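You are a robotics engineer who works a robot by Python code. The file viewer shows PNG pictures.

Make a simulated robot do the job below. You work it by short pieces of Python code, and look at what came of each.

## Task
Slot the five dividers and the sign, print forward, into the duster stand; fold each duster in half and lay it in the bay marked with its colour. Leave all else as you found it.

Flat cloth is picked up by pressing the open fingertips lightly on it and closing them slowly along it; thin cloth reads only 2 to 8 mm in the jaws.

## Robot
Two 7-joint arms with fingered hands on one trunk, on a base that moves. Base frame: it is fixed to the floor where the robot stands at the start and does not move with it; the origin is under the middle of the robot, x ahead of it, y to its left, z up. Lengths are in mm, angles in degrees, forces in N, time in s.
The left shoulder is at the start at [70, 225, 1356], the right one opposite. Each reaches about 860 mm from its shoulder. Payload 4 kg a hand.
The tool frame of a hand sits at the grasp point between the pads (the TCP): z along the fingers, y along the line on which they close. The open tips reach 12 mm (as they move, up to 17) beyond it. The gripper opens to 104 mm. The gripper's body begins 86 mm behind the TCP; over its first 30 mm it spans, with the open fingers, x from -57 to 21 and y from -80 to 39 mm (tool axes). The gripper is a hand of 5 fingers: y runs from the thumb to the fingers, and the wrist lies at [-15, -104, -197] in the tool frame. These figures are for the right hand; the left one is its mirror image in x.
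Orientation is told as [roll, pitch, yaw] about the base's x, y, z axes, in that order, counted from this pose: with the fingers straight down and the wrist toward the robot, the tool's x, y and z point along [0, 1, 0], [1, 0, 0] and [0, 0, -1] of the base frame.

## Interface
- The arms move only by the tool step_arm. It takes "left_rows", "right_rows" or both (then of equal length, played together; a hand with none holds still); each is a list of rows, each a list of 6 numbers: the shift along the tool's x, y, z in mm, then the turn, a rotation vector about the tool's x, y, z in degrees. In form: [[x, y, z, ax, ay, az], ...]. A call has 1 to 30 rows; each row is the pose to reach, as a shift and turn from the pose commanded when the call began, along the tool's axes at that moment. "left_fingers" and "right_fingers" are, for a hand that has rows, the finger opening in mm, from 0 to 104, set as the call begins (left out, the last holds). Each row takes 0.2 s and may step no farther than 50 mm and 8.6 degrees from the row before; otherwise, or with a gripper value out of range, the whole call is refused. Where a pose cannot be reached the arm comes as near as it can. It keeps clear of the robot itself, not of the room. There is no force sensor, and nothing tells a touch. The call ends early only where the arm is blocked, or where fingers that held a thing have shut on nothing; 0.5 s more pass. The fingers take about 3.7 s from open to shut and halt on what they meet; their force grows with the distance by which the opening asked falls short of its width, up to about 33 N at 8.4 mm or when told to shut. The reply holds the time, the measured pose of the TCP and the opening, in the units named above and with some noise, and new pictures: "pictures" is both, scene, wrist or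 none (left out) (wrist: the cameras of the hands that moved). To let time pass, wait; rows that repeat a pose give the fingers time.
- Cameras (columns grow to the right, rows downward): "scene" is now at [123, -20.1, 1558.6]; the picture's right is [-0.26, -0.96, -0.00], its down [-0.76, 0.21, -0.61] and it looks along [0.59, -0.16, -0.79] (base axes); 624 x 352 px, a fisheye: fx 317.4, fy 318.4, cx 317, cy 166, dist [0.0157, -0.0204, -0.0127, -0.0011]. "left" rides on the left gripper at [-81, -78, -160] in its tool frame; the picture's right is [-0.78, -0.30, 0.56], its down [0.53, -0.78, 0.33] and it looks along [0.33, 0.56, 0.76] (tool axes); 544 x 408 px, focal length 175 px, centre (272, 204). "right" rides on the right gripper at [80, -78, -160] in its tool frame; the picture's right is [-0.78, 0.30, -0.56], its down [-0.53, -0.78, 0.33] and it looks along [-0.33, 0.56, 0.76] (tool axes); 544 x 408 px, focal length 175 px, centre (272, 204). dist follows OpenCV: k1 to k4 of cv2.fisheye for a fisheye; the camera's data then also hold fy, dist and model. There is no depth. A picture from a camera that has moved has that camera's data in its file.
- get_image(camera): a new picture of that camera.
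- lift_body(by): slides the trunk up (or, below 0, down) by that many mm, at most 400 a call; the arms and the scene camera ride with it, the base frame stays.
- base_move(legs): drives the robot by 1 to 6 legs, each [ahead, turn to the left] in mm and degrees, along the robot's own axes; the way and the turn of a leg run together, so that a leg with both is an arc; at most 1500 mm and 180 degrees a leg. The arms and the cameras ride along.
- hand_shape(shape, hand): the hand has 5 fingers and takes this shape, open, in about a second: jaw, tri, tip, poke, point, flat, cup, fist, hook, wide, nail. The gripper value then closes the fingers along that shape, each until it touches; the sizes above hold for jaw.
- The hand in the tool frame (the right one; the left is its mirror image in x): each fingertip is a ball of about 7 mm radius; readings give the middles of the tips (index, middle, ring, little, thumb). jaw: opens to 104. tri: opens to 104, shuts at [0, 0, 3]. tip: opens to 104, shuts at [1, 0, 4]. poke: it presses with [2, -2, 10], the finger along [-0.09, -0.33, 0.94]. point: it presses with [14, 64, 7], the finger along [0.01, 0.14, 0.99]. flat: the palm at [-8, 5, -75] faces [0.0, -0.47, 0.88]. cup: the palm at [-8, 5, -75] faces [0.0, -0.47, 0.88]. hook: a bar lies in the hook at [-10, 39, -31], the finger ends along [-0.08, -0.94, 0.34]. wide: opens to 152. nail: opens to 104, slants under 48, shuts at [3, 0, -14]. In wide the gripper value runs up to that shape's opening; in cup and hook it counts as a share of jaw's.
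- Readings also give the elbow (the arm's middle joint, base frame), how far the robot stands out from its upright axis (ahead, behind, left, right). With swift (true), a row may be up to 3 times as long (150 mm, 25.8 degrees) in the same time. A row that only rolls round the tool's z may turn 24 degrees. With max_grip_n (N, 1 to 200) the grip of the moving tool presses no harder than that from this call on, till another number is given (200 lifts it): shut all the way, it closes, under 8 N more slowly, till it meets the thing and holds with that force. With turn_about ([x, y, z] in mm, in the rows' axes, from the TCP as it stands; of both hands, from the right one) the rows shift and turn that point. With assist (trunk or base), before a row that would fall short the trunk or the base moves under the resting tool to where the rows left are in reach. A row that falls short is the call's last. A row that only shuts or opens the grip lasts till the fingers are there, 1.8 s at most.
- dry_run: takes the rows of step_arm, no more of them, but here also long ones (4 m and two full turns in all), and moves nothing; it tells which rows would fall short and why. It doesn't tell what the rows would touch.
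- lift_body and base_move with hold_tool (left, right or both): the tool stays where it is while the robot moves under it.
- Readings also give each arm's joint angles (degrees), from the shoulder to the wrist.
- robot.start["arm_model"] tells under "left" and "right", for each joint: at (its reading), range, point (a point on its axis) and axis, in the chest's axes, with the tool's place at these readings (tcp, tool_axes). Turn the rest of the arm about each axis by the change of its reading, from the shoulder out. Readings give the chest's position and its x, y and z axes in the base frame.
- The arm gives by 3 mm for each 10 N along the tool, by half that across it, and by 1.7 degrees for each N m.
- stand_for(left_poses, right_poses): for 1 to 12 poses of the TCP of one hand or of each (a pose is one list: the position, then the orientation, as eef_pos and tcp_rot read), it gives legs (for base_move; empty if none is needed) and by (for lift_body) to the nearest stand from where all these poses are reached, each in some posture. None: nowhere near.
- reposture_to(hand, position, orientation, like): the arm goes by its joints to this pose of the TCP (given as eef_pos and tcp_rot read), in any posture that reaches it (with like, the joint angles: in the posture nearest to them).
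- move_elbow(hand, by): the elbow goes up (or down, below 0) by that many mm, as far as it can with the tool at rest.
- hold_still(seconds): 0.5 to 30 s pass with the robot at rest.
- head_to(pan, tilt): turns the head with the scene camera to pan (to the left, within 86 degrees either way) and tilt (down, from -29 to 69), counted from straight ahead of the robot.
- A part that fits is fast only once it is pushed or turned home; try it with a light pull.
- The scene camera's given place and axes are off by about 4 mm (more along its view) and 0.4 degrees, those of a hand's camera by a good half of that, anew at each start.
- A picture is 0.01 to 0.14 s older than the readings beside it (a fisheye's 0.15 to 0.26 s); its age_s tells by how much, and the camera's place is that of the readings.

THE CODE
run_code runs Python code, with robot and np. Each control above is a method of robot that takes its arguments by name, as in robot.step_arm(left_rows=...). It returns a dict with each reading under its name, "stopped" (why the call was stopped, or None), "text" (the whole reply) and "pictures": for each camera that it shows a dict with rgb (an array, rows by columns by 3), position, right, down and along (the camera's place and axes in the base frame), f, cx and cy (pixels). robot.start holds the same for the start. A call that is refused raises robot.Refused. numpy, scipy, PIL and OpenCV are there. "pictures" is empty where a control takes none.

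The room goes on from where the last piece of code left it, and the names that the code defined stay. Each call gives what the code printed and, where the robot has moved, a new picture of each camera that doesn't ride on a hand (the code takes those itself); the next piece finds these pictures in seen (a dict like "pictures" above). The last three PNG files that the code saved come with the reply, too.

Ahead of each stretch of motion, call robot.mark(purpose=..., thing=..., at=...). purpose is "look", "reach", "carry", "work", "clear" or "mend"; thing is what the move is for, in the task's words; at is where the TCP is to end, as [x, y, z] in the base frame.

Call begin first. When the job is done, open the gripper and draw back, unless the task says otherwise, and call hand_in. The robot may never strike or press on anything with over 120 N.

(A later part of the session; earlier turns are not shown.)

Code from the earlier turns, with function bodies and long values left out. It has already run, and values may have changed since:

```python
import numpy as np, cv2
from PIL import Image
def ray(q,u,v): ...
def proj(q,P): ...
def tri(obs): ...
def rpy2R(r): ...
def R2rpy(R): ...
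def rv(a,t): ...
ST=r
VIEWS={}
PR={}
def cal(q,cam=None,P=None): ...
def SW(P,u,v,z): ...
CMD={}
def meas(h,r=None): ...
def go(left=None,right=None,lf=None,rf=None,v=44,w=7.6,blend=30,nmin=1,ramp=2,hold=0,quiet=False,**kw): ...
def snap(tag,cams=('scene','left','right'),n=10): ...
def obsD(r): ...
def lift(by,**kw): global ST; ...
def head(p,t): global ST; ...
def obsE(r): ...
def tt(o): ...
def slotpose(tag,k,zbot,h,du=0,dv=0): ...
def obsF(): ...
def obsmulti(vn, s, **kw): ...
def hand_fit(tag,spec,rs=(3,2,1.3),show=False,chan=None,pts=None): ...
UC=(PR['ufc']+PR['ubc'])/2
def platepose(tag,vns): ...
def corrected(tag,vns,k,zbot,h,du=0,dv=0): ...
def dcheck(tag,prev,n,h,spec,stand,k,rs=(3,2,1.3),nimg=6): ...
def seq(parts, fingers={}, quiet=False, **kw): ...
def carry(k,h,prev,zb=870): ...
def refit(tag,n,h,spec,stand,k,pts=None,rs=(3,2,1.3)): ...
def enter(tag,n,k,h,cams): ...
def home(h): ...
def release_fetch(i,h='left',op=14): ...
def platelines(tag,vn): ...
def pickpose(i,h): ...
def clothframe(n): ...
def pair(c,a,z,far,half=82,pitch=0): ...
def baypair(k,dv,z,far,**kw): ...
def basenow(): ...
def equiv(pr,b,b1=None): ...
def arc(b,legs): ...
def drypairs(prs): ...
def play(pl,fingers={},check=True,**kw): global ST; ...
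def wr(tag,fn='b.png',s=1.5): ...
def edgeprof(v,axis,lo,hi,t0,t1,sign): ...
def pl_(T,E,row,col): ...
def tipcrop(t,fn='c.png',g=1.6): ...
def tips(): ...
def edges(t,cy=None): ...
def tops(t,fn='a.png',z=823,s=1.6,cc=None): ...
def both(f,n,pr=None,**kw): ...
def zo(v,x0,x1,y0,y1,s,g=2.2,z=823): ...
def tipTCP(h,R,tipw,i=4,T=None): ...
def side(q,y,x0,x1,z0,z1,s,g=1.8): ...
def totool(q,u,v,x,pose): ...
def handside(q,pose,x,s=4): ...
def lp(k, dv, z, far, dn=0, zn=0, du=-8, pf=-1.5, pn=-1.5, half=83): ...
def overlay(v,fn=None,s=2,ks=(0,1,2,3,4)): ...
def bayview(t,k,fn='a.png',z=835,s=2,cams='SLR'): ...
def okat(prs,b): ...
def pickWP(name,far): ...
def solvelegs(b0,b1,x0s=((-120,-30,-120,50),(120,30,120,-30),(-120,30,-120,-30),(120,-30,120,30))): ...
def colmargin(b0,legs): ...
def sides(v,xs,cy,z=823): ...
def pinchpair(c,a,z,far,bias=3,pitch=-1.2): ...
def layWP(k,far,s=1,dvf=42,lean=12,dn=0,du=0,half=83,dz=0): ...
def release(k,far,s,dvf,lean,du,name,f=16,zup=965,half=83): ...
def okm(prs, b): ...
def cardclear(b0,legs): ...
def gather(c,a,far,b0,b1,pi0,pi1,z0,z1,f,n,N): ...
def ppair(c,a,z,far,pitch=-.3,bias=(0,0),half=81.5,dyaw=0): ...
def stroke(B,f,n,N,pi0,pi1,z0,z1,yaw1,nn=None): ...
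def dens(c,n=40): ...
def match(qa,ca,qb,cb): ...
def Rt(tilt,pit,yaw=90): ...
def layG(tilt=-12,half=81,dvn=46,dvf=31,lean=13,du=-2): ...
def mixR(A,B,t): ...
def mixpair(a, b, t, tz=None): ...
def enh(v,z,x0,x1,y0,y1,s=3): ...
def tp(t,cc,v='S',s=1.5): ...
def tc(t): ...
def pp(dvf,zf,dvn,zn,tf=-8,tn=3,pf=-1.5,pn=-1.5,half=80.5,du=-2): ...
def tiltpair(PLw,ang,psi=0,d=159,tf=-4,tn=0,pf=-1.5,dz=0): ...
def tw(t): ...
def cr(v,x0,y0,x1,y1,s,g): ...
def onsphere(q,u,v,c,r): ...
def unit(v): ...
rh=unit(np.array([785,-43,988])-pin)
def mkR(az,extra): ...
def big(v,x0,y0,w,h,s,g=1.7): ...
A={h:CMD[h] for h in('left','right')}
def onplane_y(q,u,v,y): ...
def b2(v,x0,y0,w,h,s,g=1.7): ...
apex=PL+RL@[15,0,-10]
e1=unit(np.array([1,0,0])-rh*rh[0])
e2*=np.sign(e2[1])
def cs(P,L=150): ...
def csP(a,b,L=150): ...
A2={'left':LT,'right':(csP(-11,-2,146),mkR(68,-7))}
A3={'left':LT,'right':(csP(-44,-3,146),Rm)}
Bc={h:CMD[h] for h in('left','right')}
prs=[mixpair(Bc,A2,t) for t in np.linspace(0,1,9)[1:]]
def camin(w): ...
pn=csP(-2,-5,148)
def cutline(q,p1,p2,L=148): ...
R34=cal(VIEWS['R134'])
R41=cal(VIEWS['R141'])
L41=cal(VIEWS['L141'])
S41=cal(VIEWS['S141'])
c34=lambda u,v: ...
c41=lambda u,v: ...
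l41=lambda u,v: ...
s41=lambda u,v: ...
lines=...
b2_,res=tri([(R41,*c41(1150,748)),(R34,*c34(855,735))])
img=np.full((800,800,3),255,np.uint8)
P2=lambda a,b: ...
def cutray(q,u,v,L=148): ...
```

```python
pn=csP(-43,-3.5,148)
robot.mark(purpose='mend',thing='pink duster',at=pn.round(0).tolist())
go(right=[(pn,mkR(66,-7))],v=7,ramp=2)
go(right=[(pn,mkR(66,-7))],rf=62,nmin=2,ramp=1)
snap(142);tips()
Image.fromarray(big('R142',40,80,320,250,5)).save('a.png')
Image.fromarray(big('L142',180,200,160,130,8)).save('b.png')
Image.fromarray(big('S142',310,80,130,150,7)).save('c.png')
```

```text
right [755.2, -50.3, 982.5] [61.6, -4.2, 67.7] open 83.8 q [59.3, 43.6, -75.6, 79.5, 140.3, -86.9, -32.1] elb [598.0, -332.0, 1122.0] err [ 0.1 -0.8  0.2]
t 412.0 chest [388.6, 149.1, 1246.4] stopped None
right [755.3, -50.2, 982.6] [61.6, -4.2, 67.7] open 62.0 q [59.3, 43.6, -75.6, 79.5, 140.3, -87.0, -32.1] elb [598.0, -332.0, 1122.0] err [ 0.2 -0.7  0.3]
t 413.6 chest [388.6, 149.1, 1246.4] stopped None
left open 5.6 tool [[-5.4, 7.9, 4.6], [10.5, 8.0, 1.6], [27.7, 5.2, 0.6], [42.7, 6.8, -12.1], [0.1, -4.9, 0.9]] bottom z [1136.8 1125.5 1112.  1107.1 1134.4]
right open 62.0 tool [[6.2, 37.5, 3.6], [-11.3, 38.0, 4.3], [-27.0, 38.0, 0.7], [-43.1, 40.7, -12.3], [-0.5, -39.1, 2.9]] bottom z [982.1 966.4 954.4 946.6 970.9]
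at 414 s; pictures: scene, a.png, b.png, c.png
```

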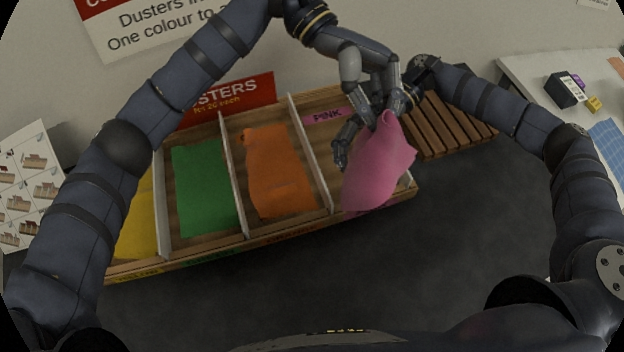

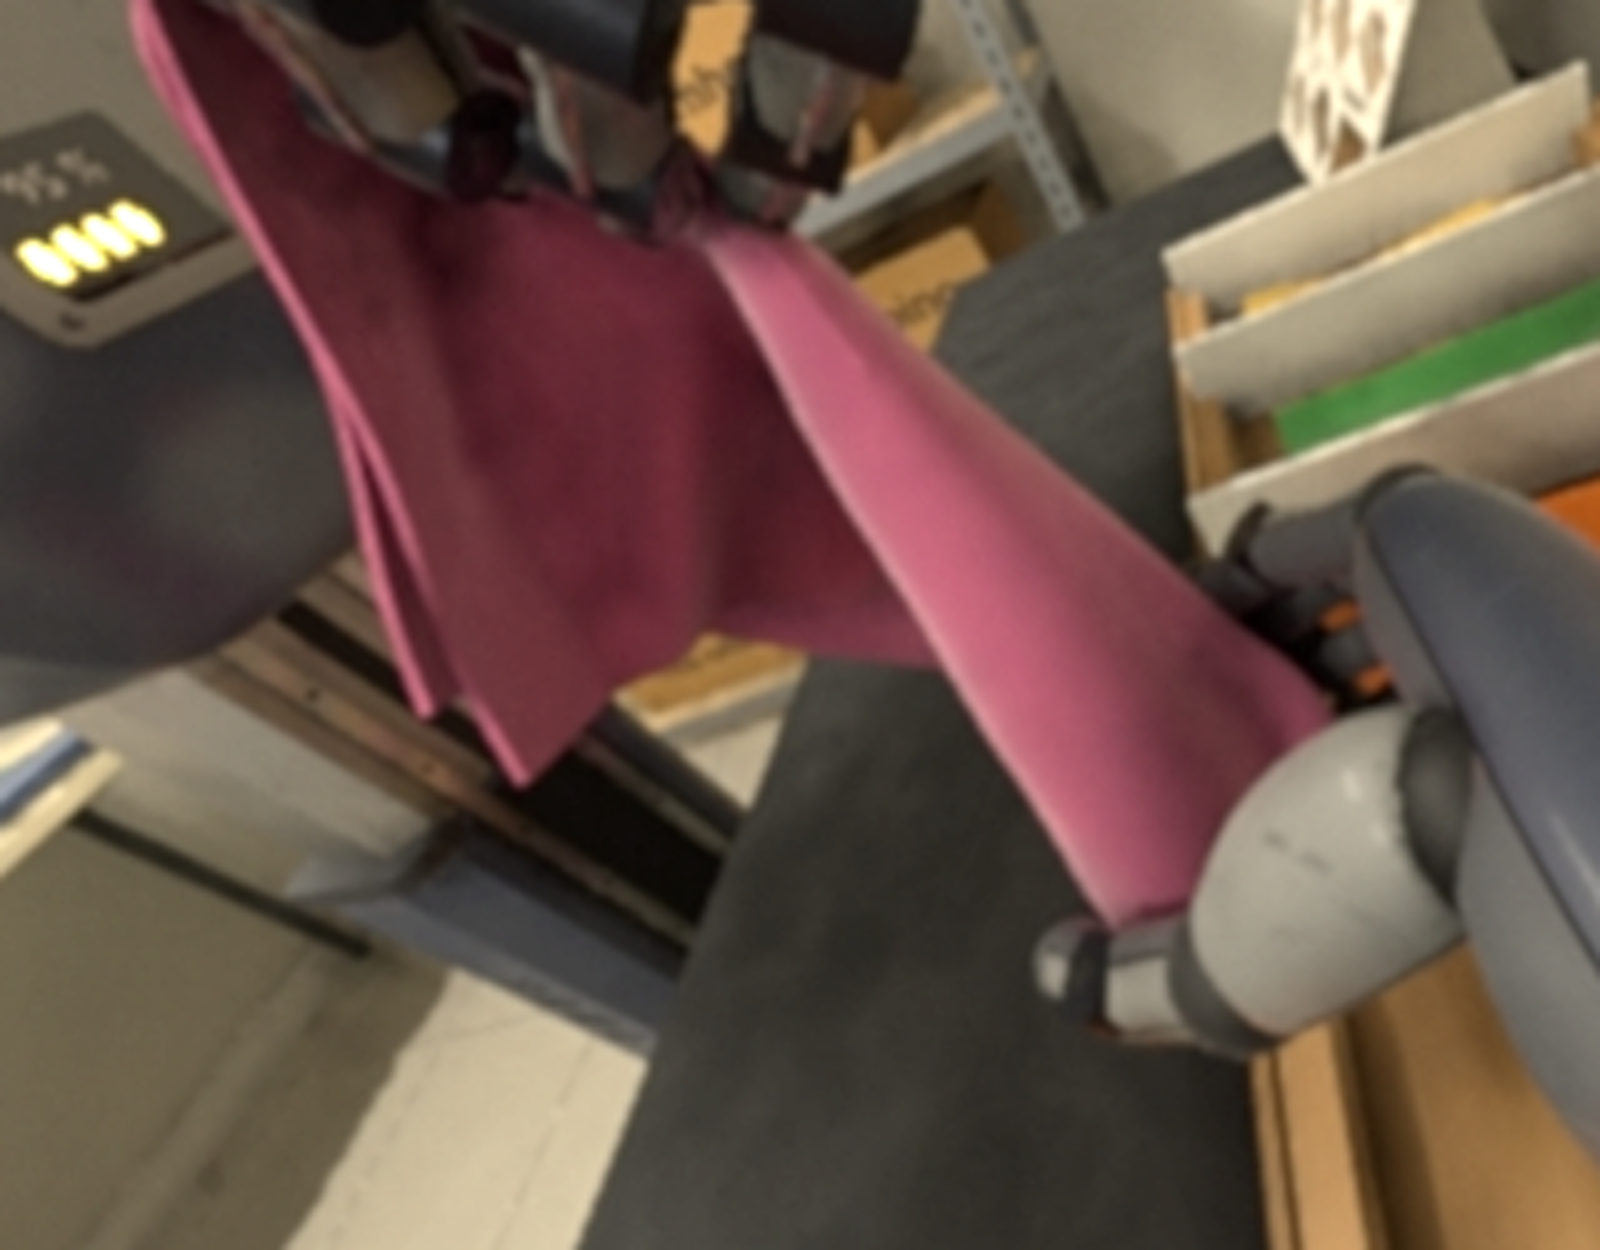

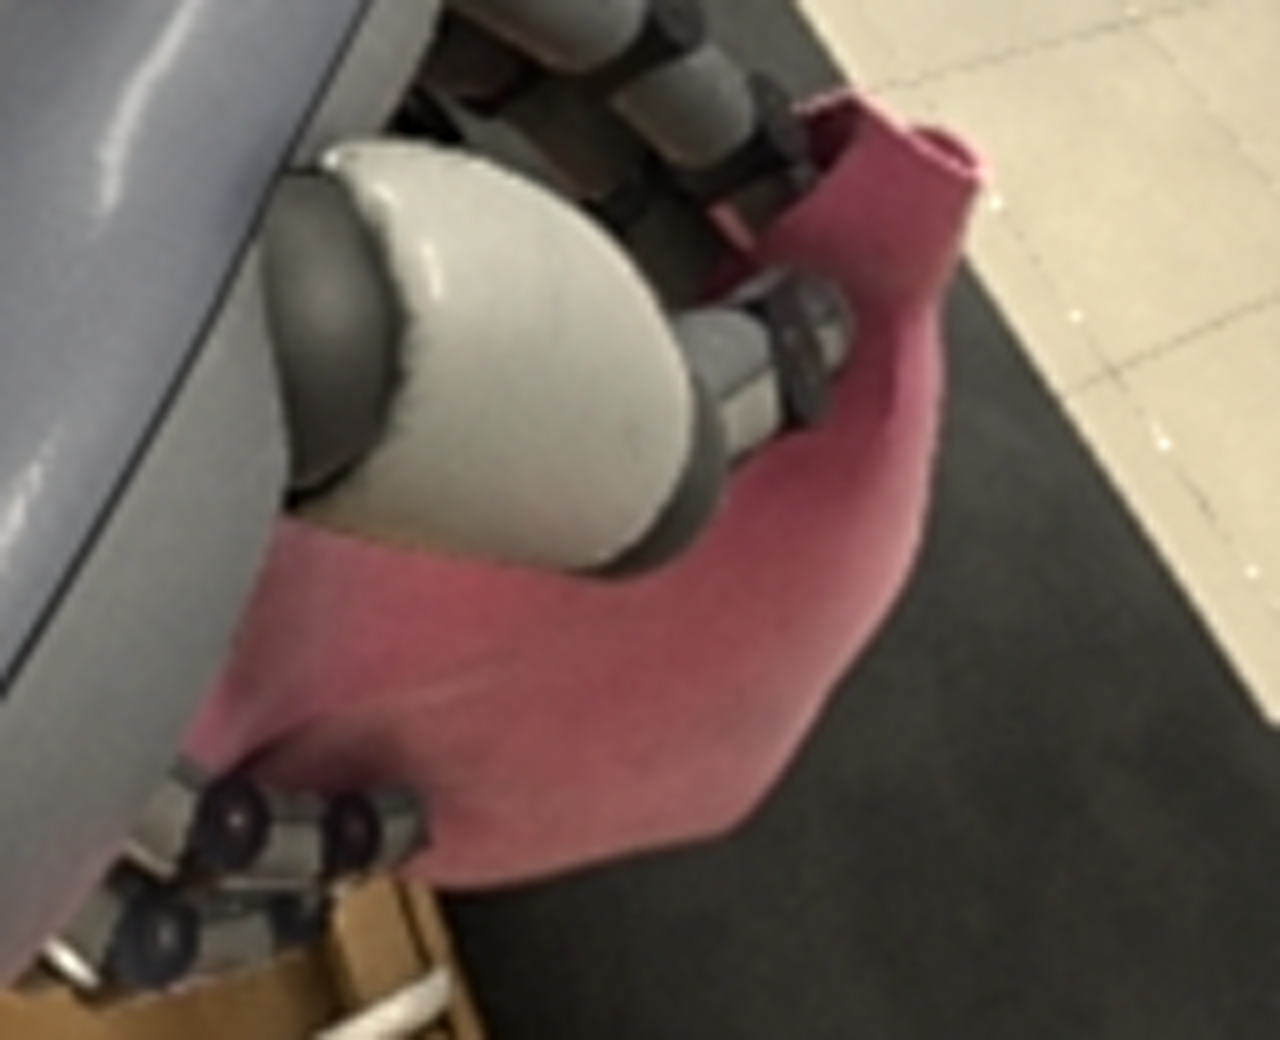

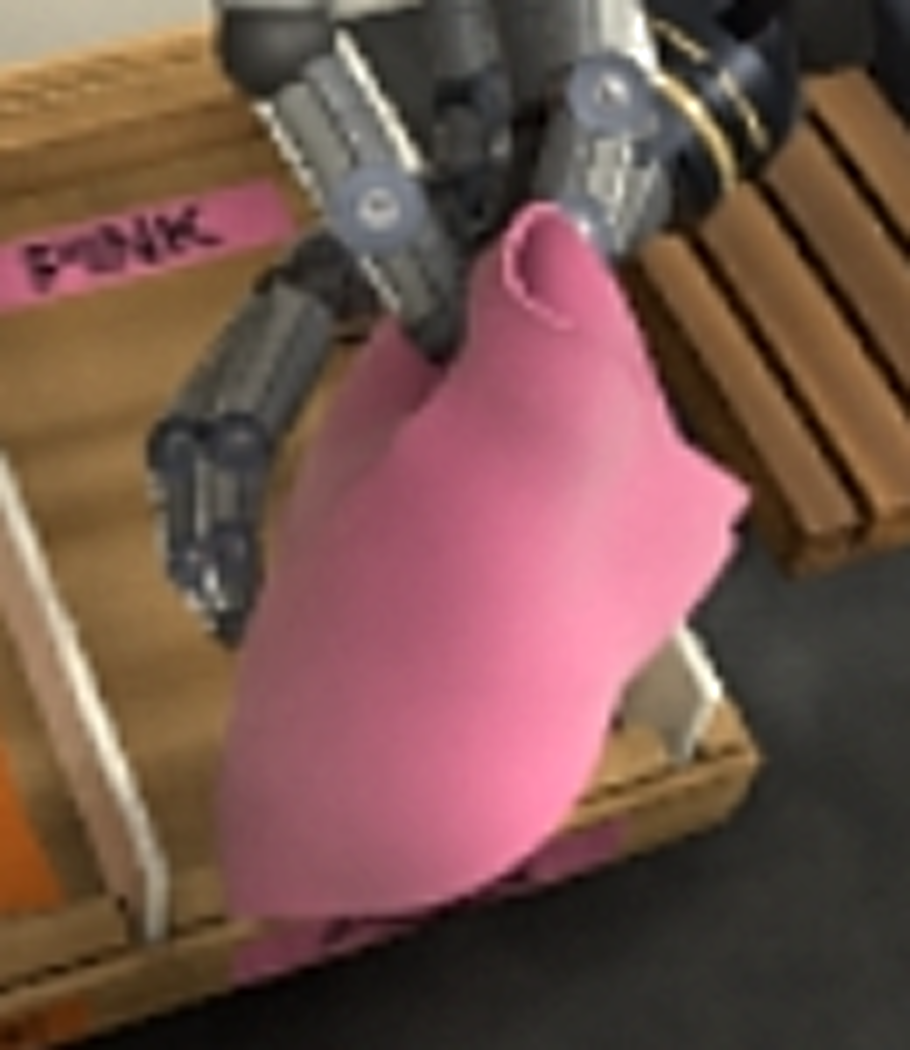

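```python
R42=cal(VIEWS['R142']);L42=cal(VIEWS['L142'])
for k,v_ in {'lobe42':cutline(R42,c41(945,668),c41(1105,910)),'cre42':cutline(R42,c41(1100,505),c41(1320,690))}.items(): print(k,np.round(np.array(v_)/np.hypot(v_[0],v_[1]),2))
for L_ in(60,100):
    print(L_,[np.round(np.array(v_)/np.hypot(v_[0],v_[1]),2) for v_ in(cutline(R34,c34(135,190),c34(245,490),L_),cutline(R41,c41(690,585),c41(780,725),L_),cutline(R42,c41(830,480),c41(945,668),L_))])
print('contact ray',cutray(R42,*c41(1145,915)),[cs(R42['position']+ray(R42,*c41(1145,915))*d,1)[1] for d in(150,170,190)])
p,R=meas('right')
for T in([-.5,-39,3],[0,-45,-10],[0,-50,-25]):
    P=p+R@T;print(T,((proj(R42,P)-[40,80])*5).round(0),((P-apex)@np.array([e1,e2,rh]).T).round(0))
for T in ST['right_fingertips'][:4]:
    P=p+R@T;print(T,((proj(L42,P)-[180,200])*8).round(0),((P-apex)@np.array([e1,e2,rh]).T).round(0))
Image.fromarray(np.hstack([big('R141',225,200,90,110,9,2),big('R142',225,200,90,110,9,2)])).save('a.png')
```

```text
lobe42 [-0.84 -0.55 62.07]
cre42 [-0.91 -0.42  0.28]
60 [array([-0.74, -0.68, 25.68]), array([-0.73, -0.69, 25.76]), array([-0.84, -0.54, 26.7 ])]
100 [array([-0.74, -0.68, 47.17]), array([-0.73, -0.69, 44.73]), array([-0.84, -0.54, 43.78])]
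contact ray (np.float64(-42.438867938887235), np.float64(-37.37428442220672)) [134, 145, 157]
[-0.5, -39, 3] [1081.  961.] [-61. -39. 149.]
[0, -45, -10] [1102.  991.] [-52. -49. 147.]
[0, -50, -25] [1137. 1020.] [-40. -60. 145.]
[6.2, 37.5, 3.6] [387. 822.] [-31.  32. 142.]
[-11.3, 38.0, 4.3] [336. 852.] [-30.  32. 160.]
[-27.0, 38.0, 0.7] [274. 873.] [-25.  29. 175.]
[-43.1, 40.7, -12.3] [170. 906.] [-10.  26. 189.]
at 414 s; pictures: a.png
```

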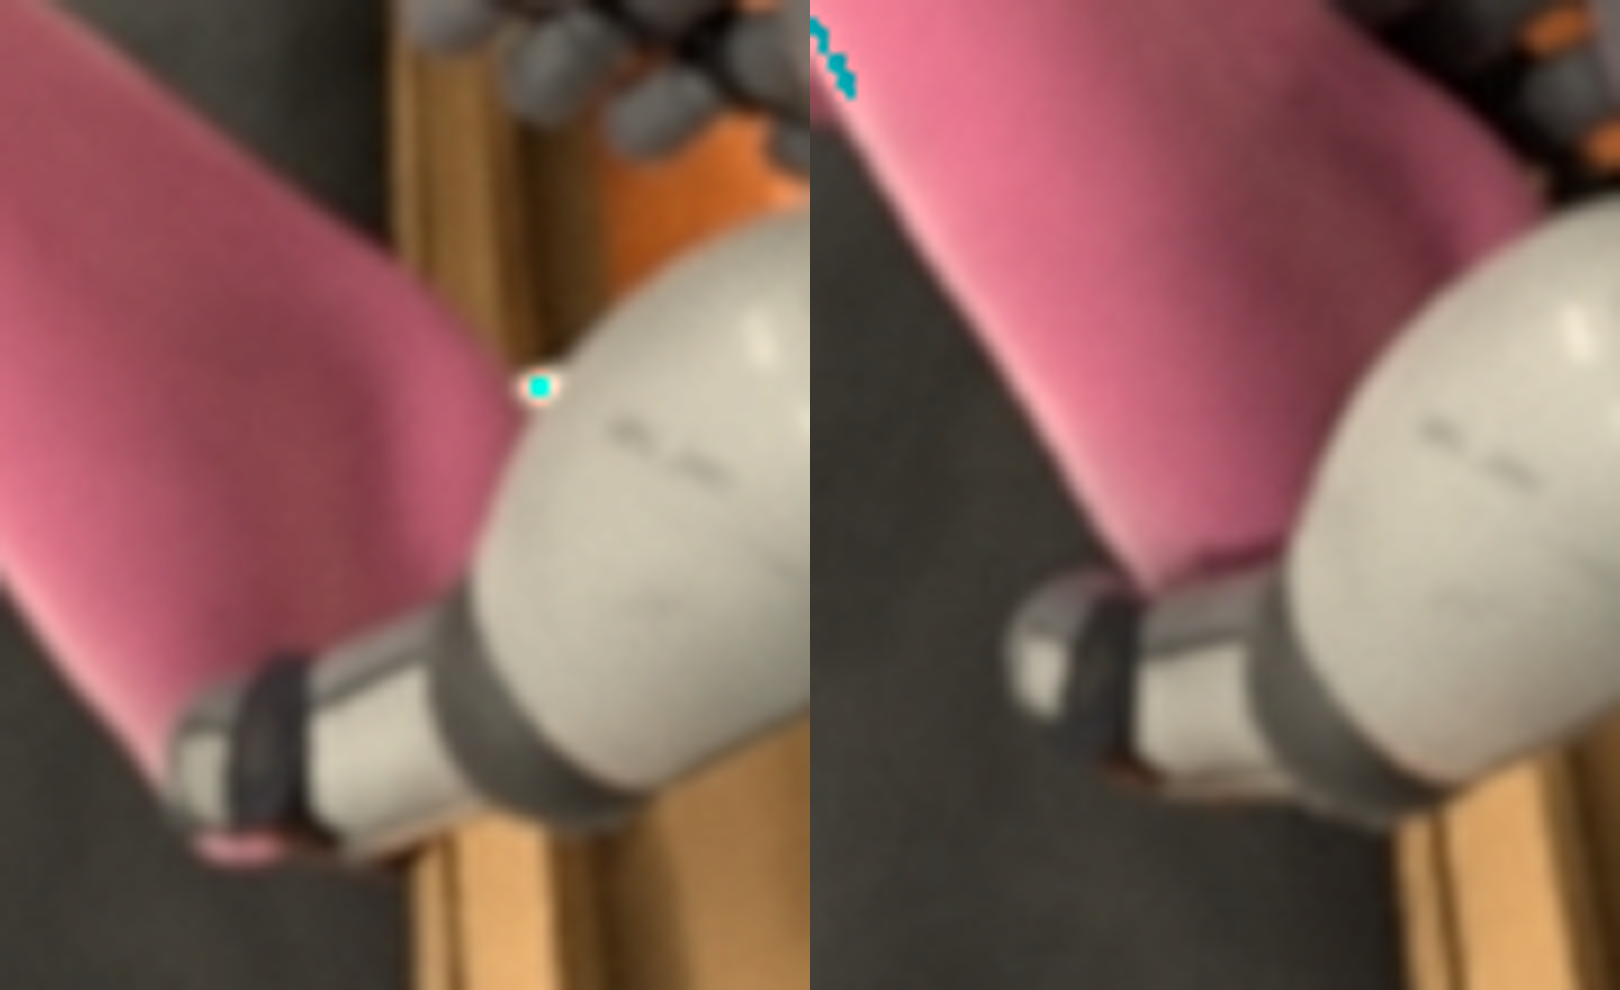

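```python
pn=csP(-43,-2.5,148)
robot.mark(purpose='mend',thing='pink duster',at=pn.round(0).tolist())
go(right=[(pn,mkR(73,-7))],rf=70,w=2.5,ramp=1,nmin=3,quiet=True)
go(right=[(pn,mkR(73,-7))],rf=34,nmin=4,ramp=1)
snap(143);tips()
Image.fromarray(big('R143',40,80,320,250,5)).save('a.png')
Image.fromarray(big('L143',180,200,160,130,8)).save('b.png')
Image.fromarray(big('S143',310,80,130,150,7)).save('c.png')
```

```text
right [755.5, -49.3, 982.0] [61.1, -1.7, 73.8] open 23.5 q [62.7, 40.0, -78.7, 76.6, 138.9, -91.6, -32.4] elb [619.0, -320.0, 1127.0] err [ 0.4 -0.8 -0.3]
t 417.1 chest [388.6, 149.1, 1245.4] stopped None
left open 5.6 tool [[-5.4, 7.9, 4.6], [10.5, 8.0, 1.6], [27.7, 5.2, 0.6], [42.7, 6.8, -12.1], [0.1, -4.9, 0.9]] bottom z [1136.8 1125.5 1112.  1107.1 1134.4]
right open 23.5 tool [[6.7, 16.1, 2.4], [-11.7, 16.0, 2.2], [-28.4, 12.1, 0.1], [-43.1, 13.6, -12.3], [-0.1, -18.7, 2.0]] bottom z [980.2 964.2 950.5 943.6 973.4]
at 417 s; pictures: scene, a.png, b.png, c.png
```

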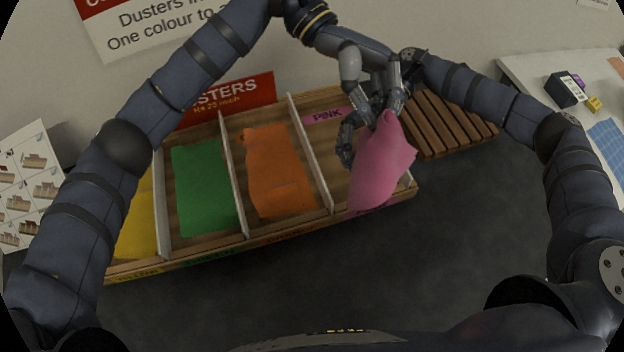

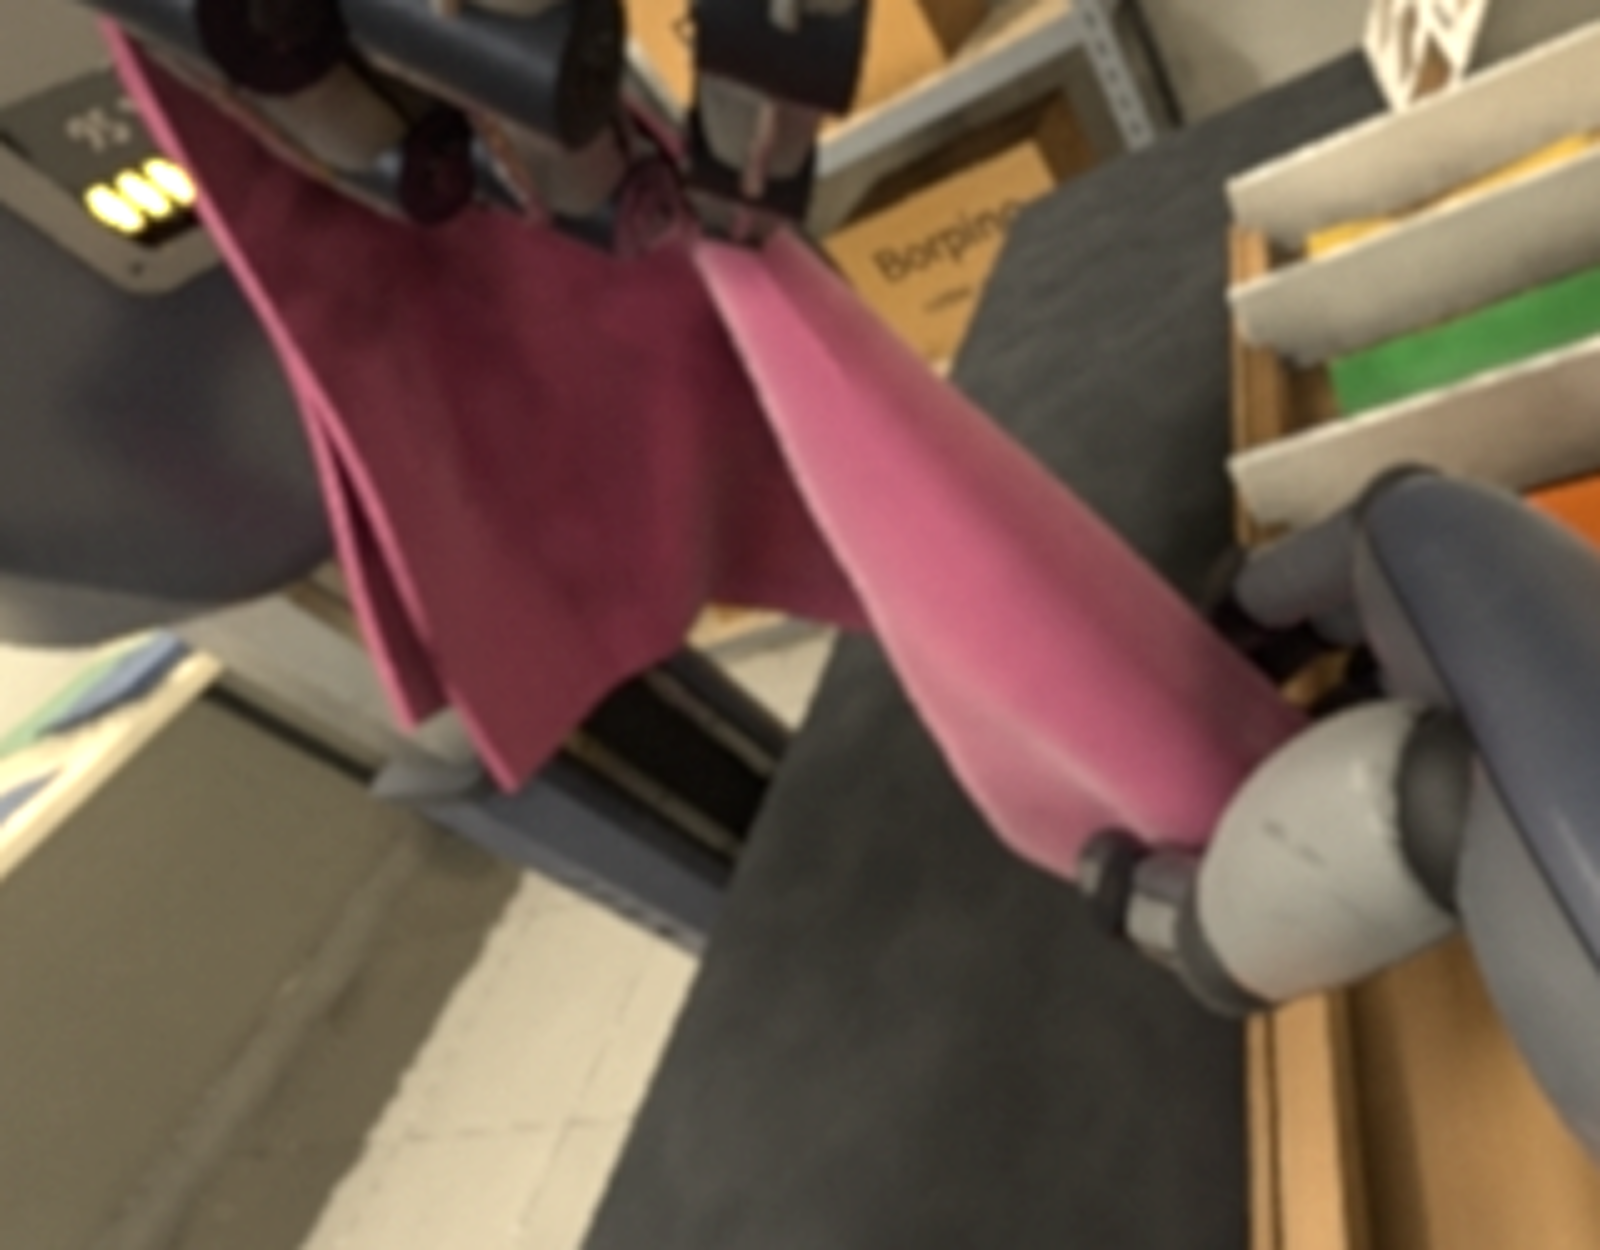

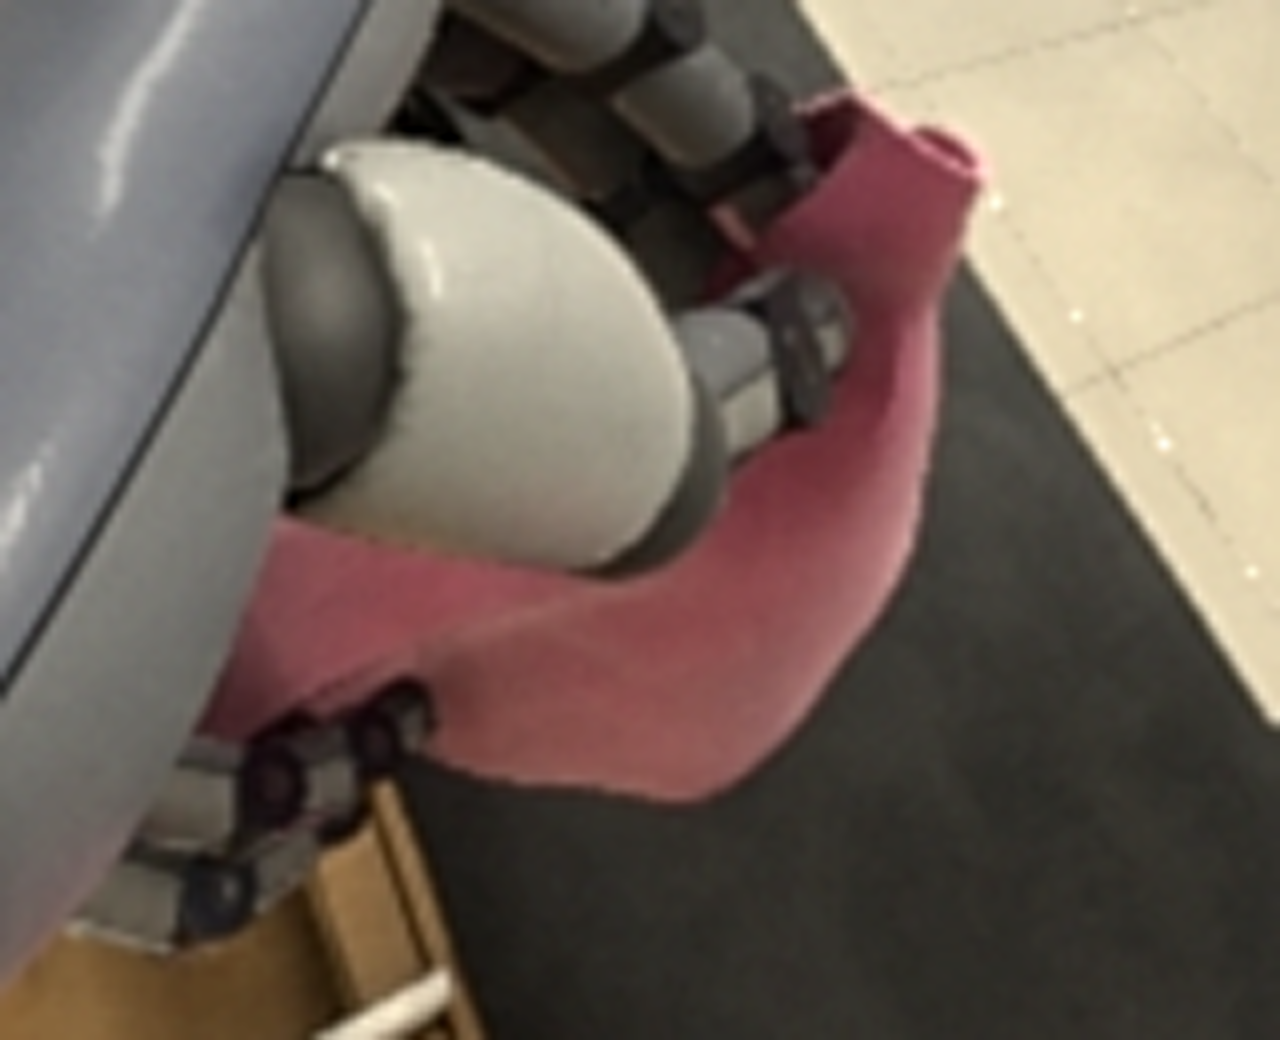

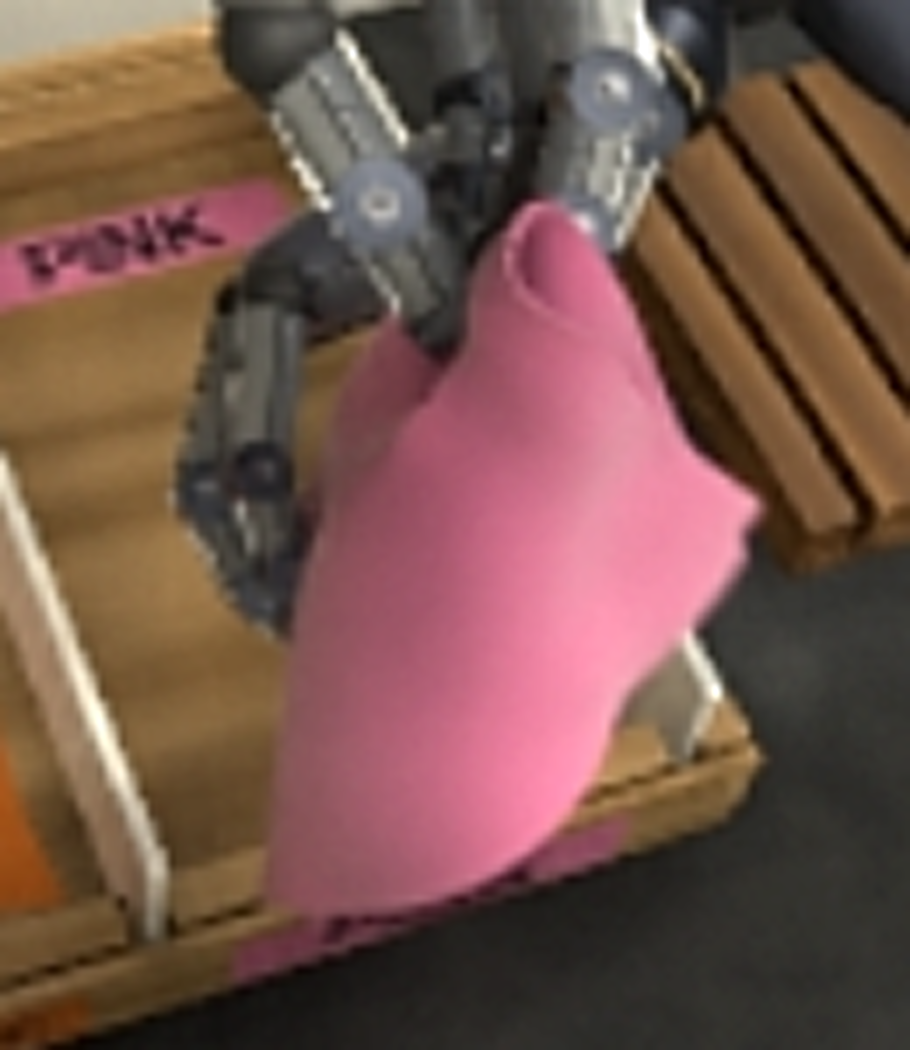

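```python
go(right=[CMD['right']],rf=0,nmin=3,ramp=1,max_grip_n=18)
snap(144);tips()
Image.fromarray(big('R144',40,80,320,250,5)).save('a.png')
Image.fromarray(big('L144',180,200,160,130,8)).save('b.png')
Image.fromarray(big('S144',310,80,130,150,7)).save('c.png')
```

```text
right [755.5, -49.2, 982.0] [61.1, -1.7, 73.9] open 8.5 q [62.7, 40.0, -78.7, 76.6, 138.9, -91.6, -32.4] elb [619.0, -319.0, 1127.0] err [ 0.4 -0.7 -0.3]
t 418.8 chest [388.6, 149.1, 1245.4] stopped None
left open 5.6 tool [[-5.4, 7.9, 4.6], [10.5, 8.0, 1.6], [27.7, 5.2, 0.6], [42.7, 6.8, -12.1], [0.1, -4.9, 0.9]] bottom z [1136.8 1125.5 1112.  1107.1 1134.4]
right open 8.5 tool [[5.9, 8.7, 3.3], [-9.4, 9.3, 2.9], [-29.1, 5.8, 0.0], [-42.4, 9.8, -12.1], [0.8, -4.0, 0.0]] bottom z [978.8 965.6 949.7 944.  975.6]
at 419 s; pictures: scene, a.png, b.png, c.png
```

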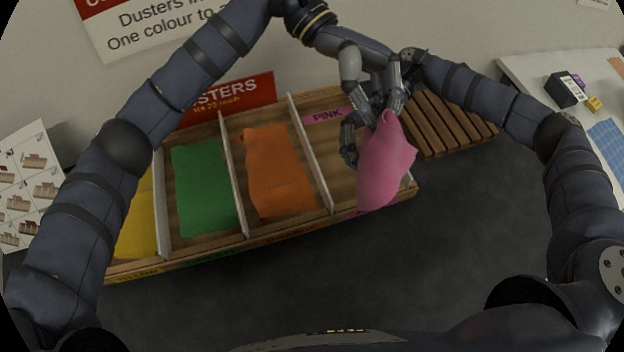

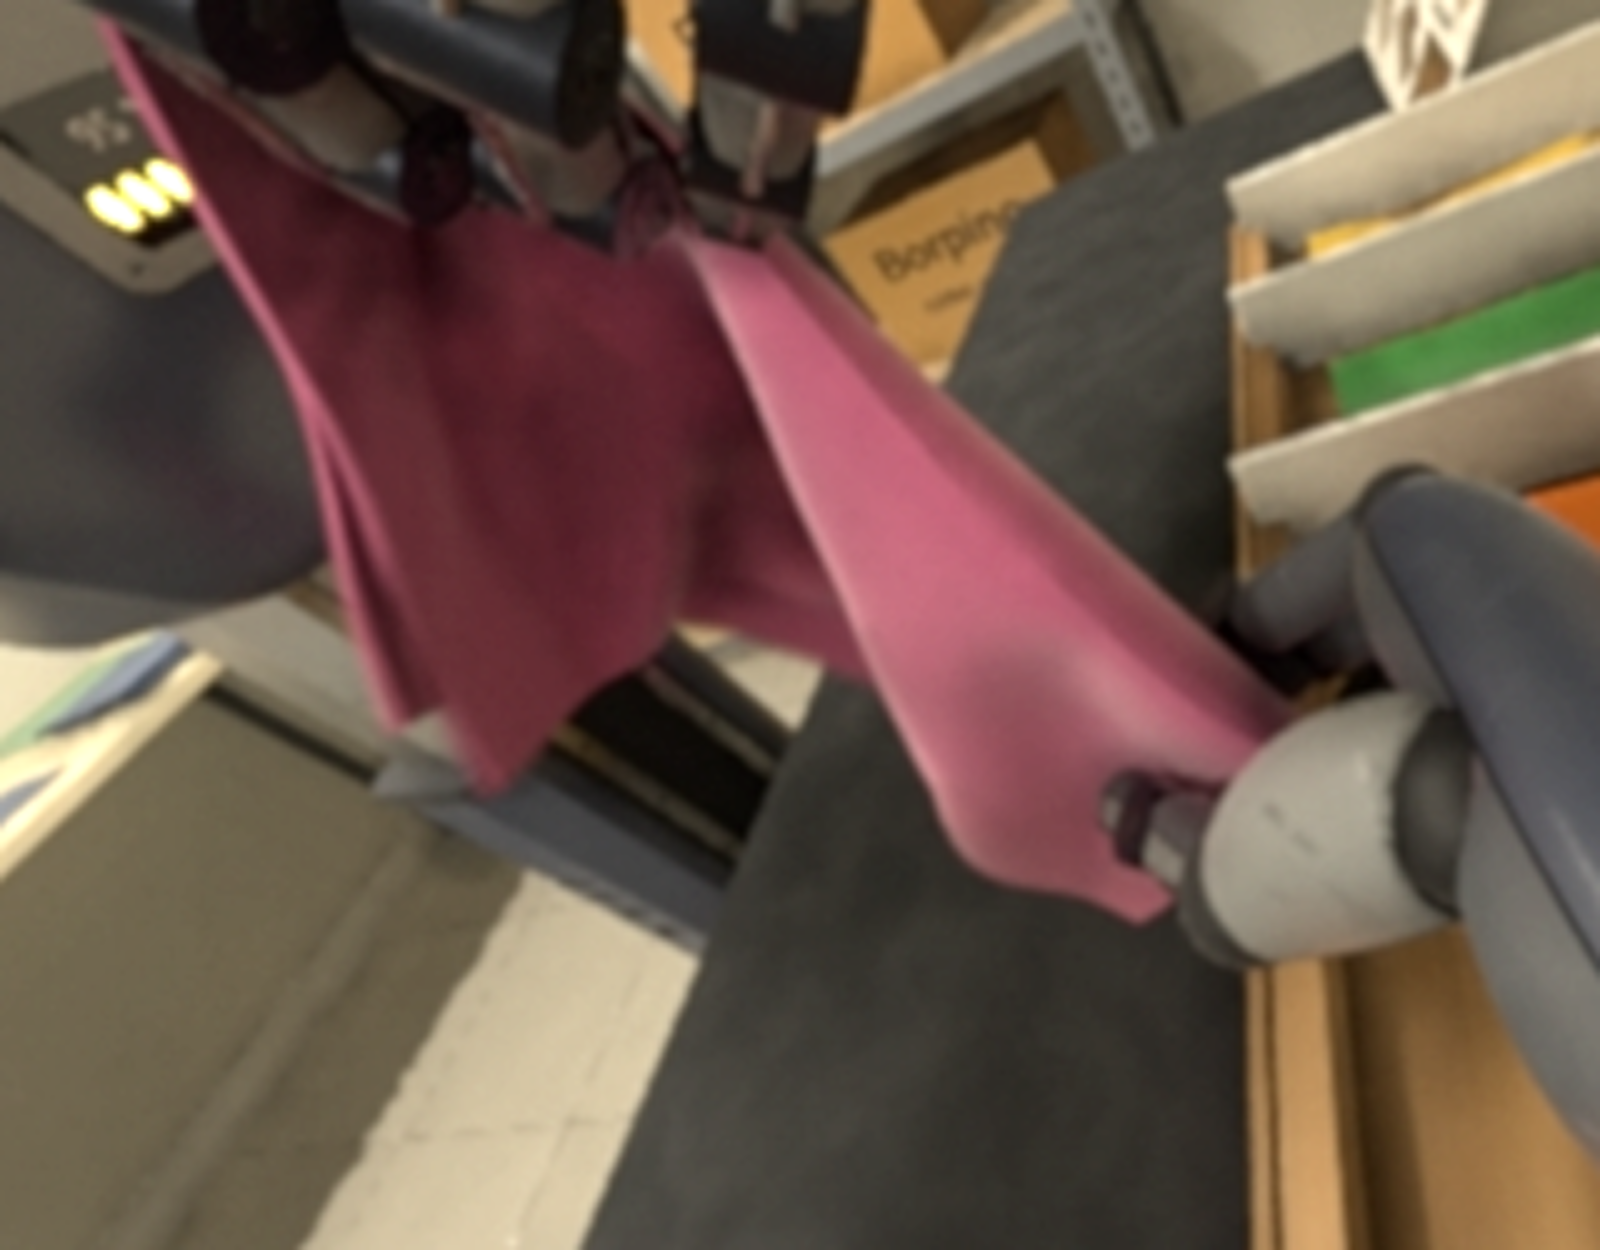

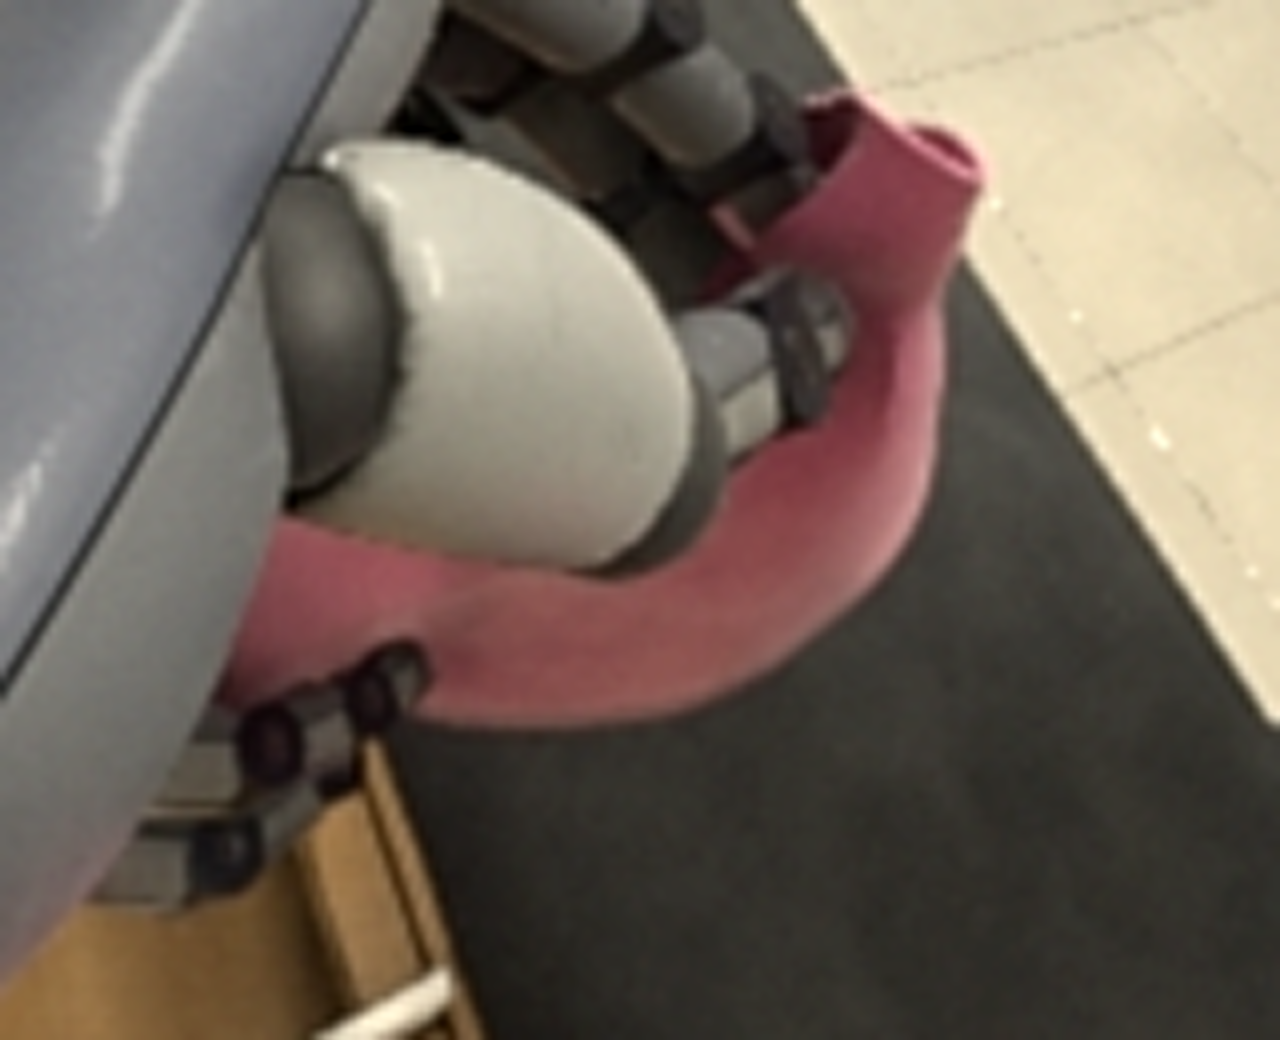

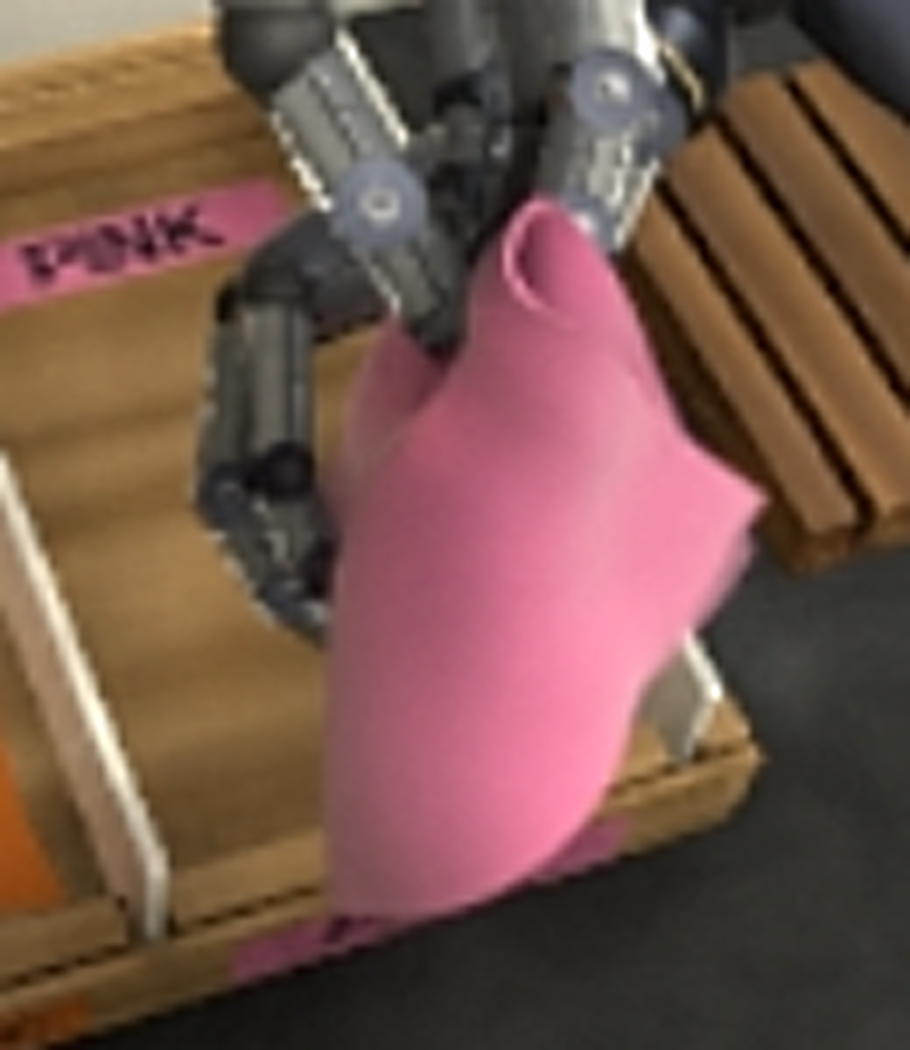

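```python
YC=SW(PR,UC,-1.5*PR['pitch'],0)[1];print(YC,PR['psi'])
def pinkWP(xn=812,off=37,dist=163,tf=-4,dvf=43,kk=1.0,lean=14):
    g=np.arcsin(off/dist);out=[]
    rows=[((-125,1060),0,0),((-125,992),0,0),((-84,967),5,0),((-22,928),63,.3),((dvf-26,872),93,.8),((dvf,849.5),90,1)]
    Z=rv([0,0,1],PR['psi'])
    for (dv,z),al,x in rows:
        Rx=rv([1,0,0],al);D=Rx@[0,0,-1.];h_=np.cos(g)*np.array([1,0,0.])+np.sin(g)*D
        hb=np.cos(g*kk)*np.array([1,0,0.])+np.sin(g*kk)*D
        M=Z@rv(hb,-(al-x*lean))@Rx
        Pn=np.array([xn,YC-dv+(xn-903)*np.tan(np.radians(PR['psi'])),z])
        out.append({'left':(Pn,M@rpy2R((0,0,-90))@rv([1,0,0],-1.5)),'right':(Pn+Z@h_*dist,M@rv([0,1,0],tf)@rpy2R((0,0,90))@rv([1,0,0],-1.5))})
    return out
W=pinkWP(kk=.75)
for w in W: print([(w[h][0].round(0).tolist(),np.round(R2rpy(w[h][1]),1).tolist()) for h in w],camin(w))
Ac={h:CMD[h] for h in('left','right')}
prs=[]
for t in np.linspace(0,1,10)[1:]:
    m=mixpair(Ac,W[0],t);dy=(t**1.8-t)*(W[0]['left'][0][1]-Ac['left'][0][1])
    prs.append({h:(m[h][0]+[0,dy,8*np.sin(np.pi*t)],m[h][1]) for h in m})
for q_ in prs: print(q_['left'][0].round(0),q_['right'][0].round(0),camin(q_))
print(okat(prs+W[1:],basenow()))
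```

```text
-74.25276656760377 0.5089563693820113
[([812.0, 50.0, 1060.0], [-0.0, -1.5, -89.5]), ([971.0, 51.0, 1023.0], [-4.0, -1.5, 90.6])] [  68.   85. -113.]
[([812.0, 50.0, 992.0], [-0.0, -1.5, -89.5]), ([971.0, 51.0, 955.0], [-4.0, -1.5, 90.6])] [  68.   85. -113.]
[([812.0, 9.0, 967.0], [0.0, -1.4, -88.6]), ([971.0, 14.0, 930.0], [-4.0, -1.6, 91.5])] [  68.   84. -113.]
[([812.0, -53.0, 928.0], [5.4, 3.0, -81.2]), ([970.0, -19.0, 911.0], [-9.4, -6.0, 99.2])] [  69.   77. -117.]
[([812.0, -92.0, 872.0], [10.3, 9.7, -79.8]), ([970.0, -54.0, 874.0], [-14.4, -12.6, 100.8])] [  69.   76. -121.]
[([812.0, -118.0, 850.0], [9.8, 12.5, -79.9]), ([970.0, -80.0, 850.0], [-13.9, -15.5, 100.7])] [  69.   76. -120.]
[ 733.  -28. 1140.] [781. -45. 985.] [ 82. 102. -93.]
[ 741.  -24. 1137.] [807. -40. 988.] [ 80.  99. -94.]
[ 748.  -18. 1132.] [833. -32. 993.] [ 78.  96. -96.]
[ 755.  -11. 1124.] [859. -22. 998.] [  77.   93. -100.]
[ 764.   -2. 1113.] [ 885.  -10. 1004.] [  76.   90. -105.]
[ 773.    9. 1101.] [ 909.    3. 1010.] [  74.   88. -109.]
[ 785.   21. 1087.] [ 931.   18. 1015.] [  73.   86. -112.]
[ 798.   35. 1074.] [ 951.   34. 1020.] [  71.   85. -114.]
[ 812.   50. 1060.] [ 971.   51. 1023.] [  68.   85. -113.]
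True
at 420 s; pictures: scene
```

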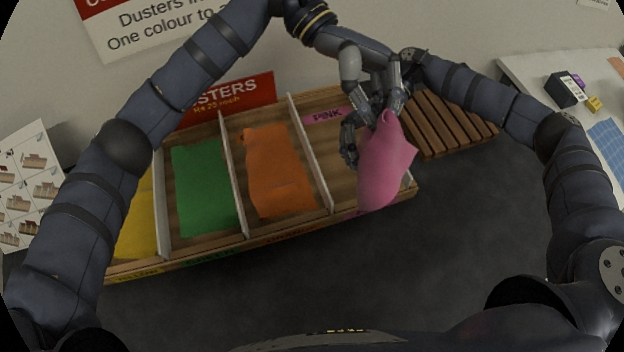

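```python
robot.mark(purpose='carry',thing='pink duster',at=W[5]['right'][0].round(0).tolist())
seq([({h:[w[h] for w in prs] for h in Ac},dict(v=22,w=6,ramp=3,blend=20))])
snap(145);tips()
Image.fromarray(big('R145',30,100,300,220,5)).save('a.png')
Image.fromarray(big('L145',170,180,190,150,7)).save('b.png')
Image.fromarray(big('S145',230,50,150,150,7,2.0)).save('c.png')
```

```text
left [812.3, 49.3, 1060.4] [0.0, -1.4, -89.3] open 5.6 q [69.3, 28.3, -64.1, 113.3, 79.0, -72.7, -0.7] elb [799.0, 449.0, 1147.0] err [ 0.3 -0.6  0.4]
right [970.5, 50.9, 1022.6] [-4.2, -1.6, 90.7] open 1.0 q [80.1, 19.2, -77.2, 67.3, 107.8, -70.0, -59.6] elb [712.0, -227.0, 1195.0] err [-0.2 -0.4 -0.4]
t 423.5 chest [388.6, 149.2, 1244.9] stopped None
left open 5.6 tool [[-5.4, 7.9, 4.6], [10.5, 8.0, 1.6], [27.7, 5.2, 0.6], [42.7, 6.8, -12.1], [0.1, -4.9, 0.9]] bottom z [1049.  1052.  1052.9 1065.7 1052.4]
right open 1.0 tool [[7.2, 7.6, 3.7], [-10.8, 5.0, 2.7], [-28.4, 1.3, 0.4], [-43.1, 2.8, -12.8], [3.1, -4.8, 1.2]] bottom z [1011.6 1013.8 1017.3 1031.6 1014. ]
at 424 s; pictures: scene, a.png, b.png, c.png
```

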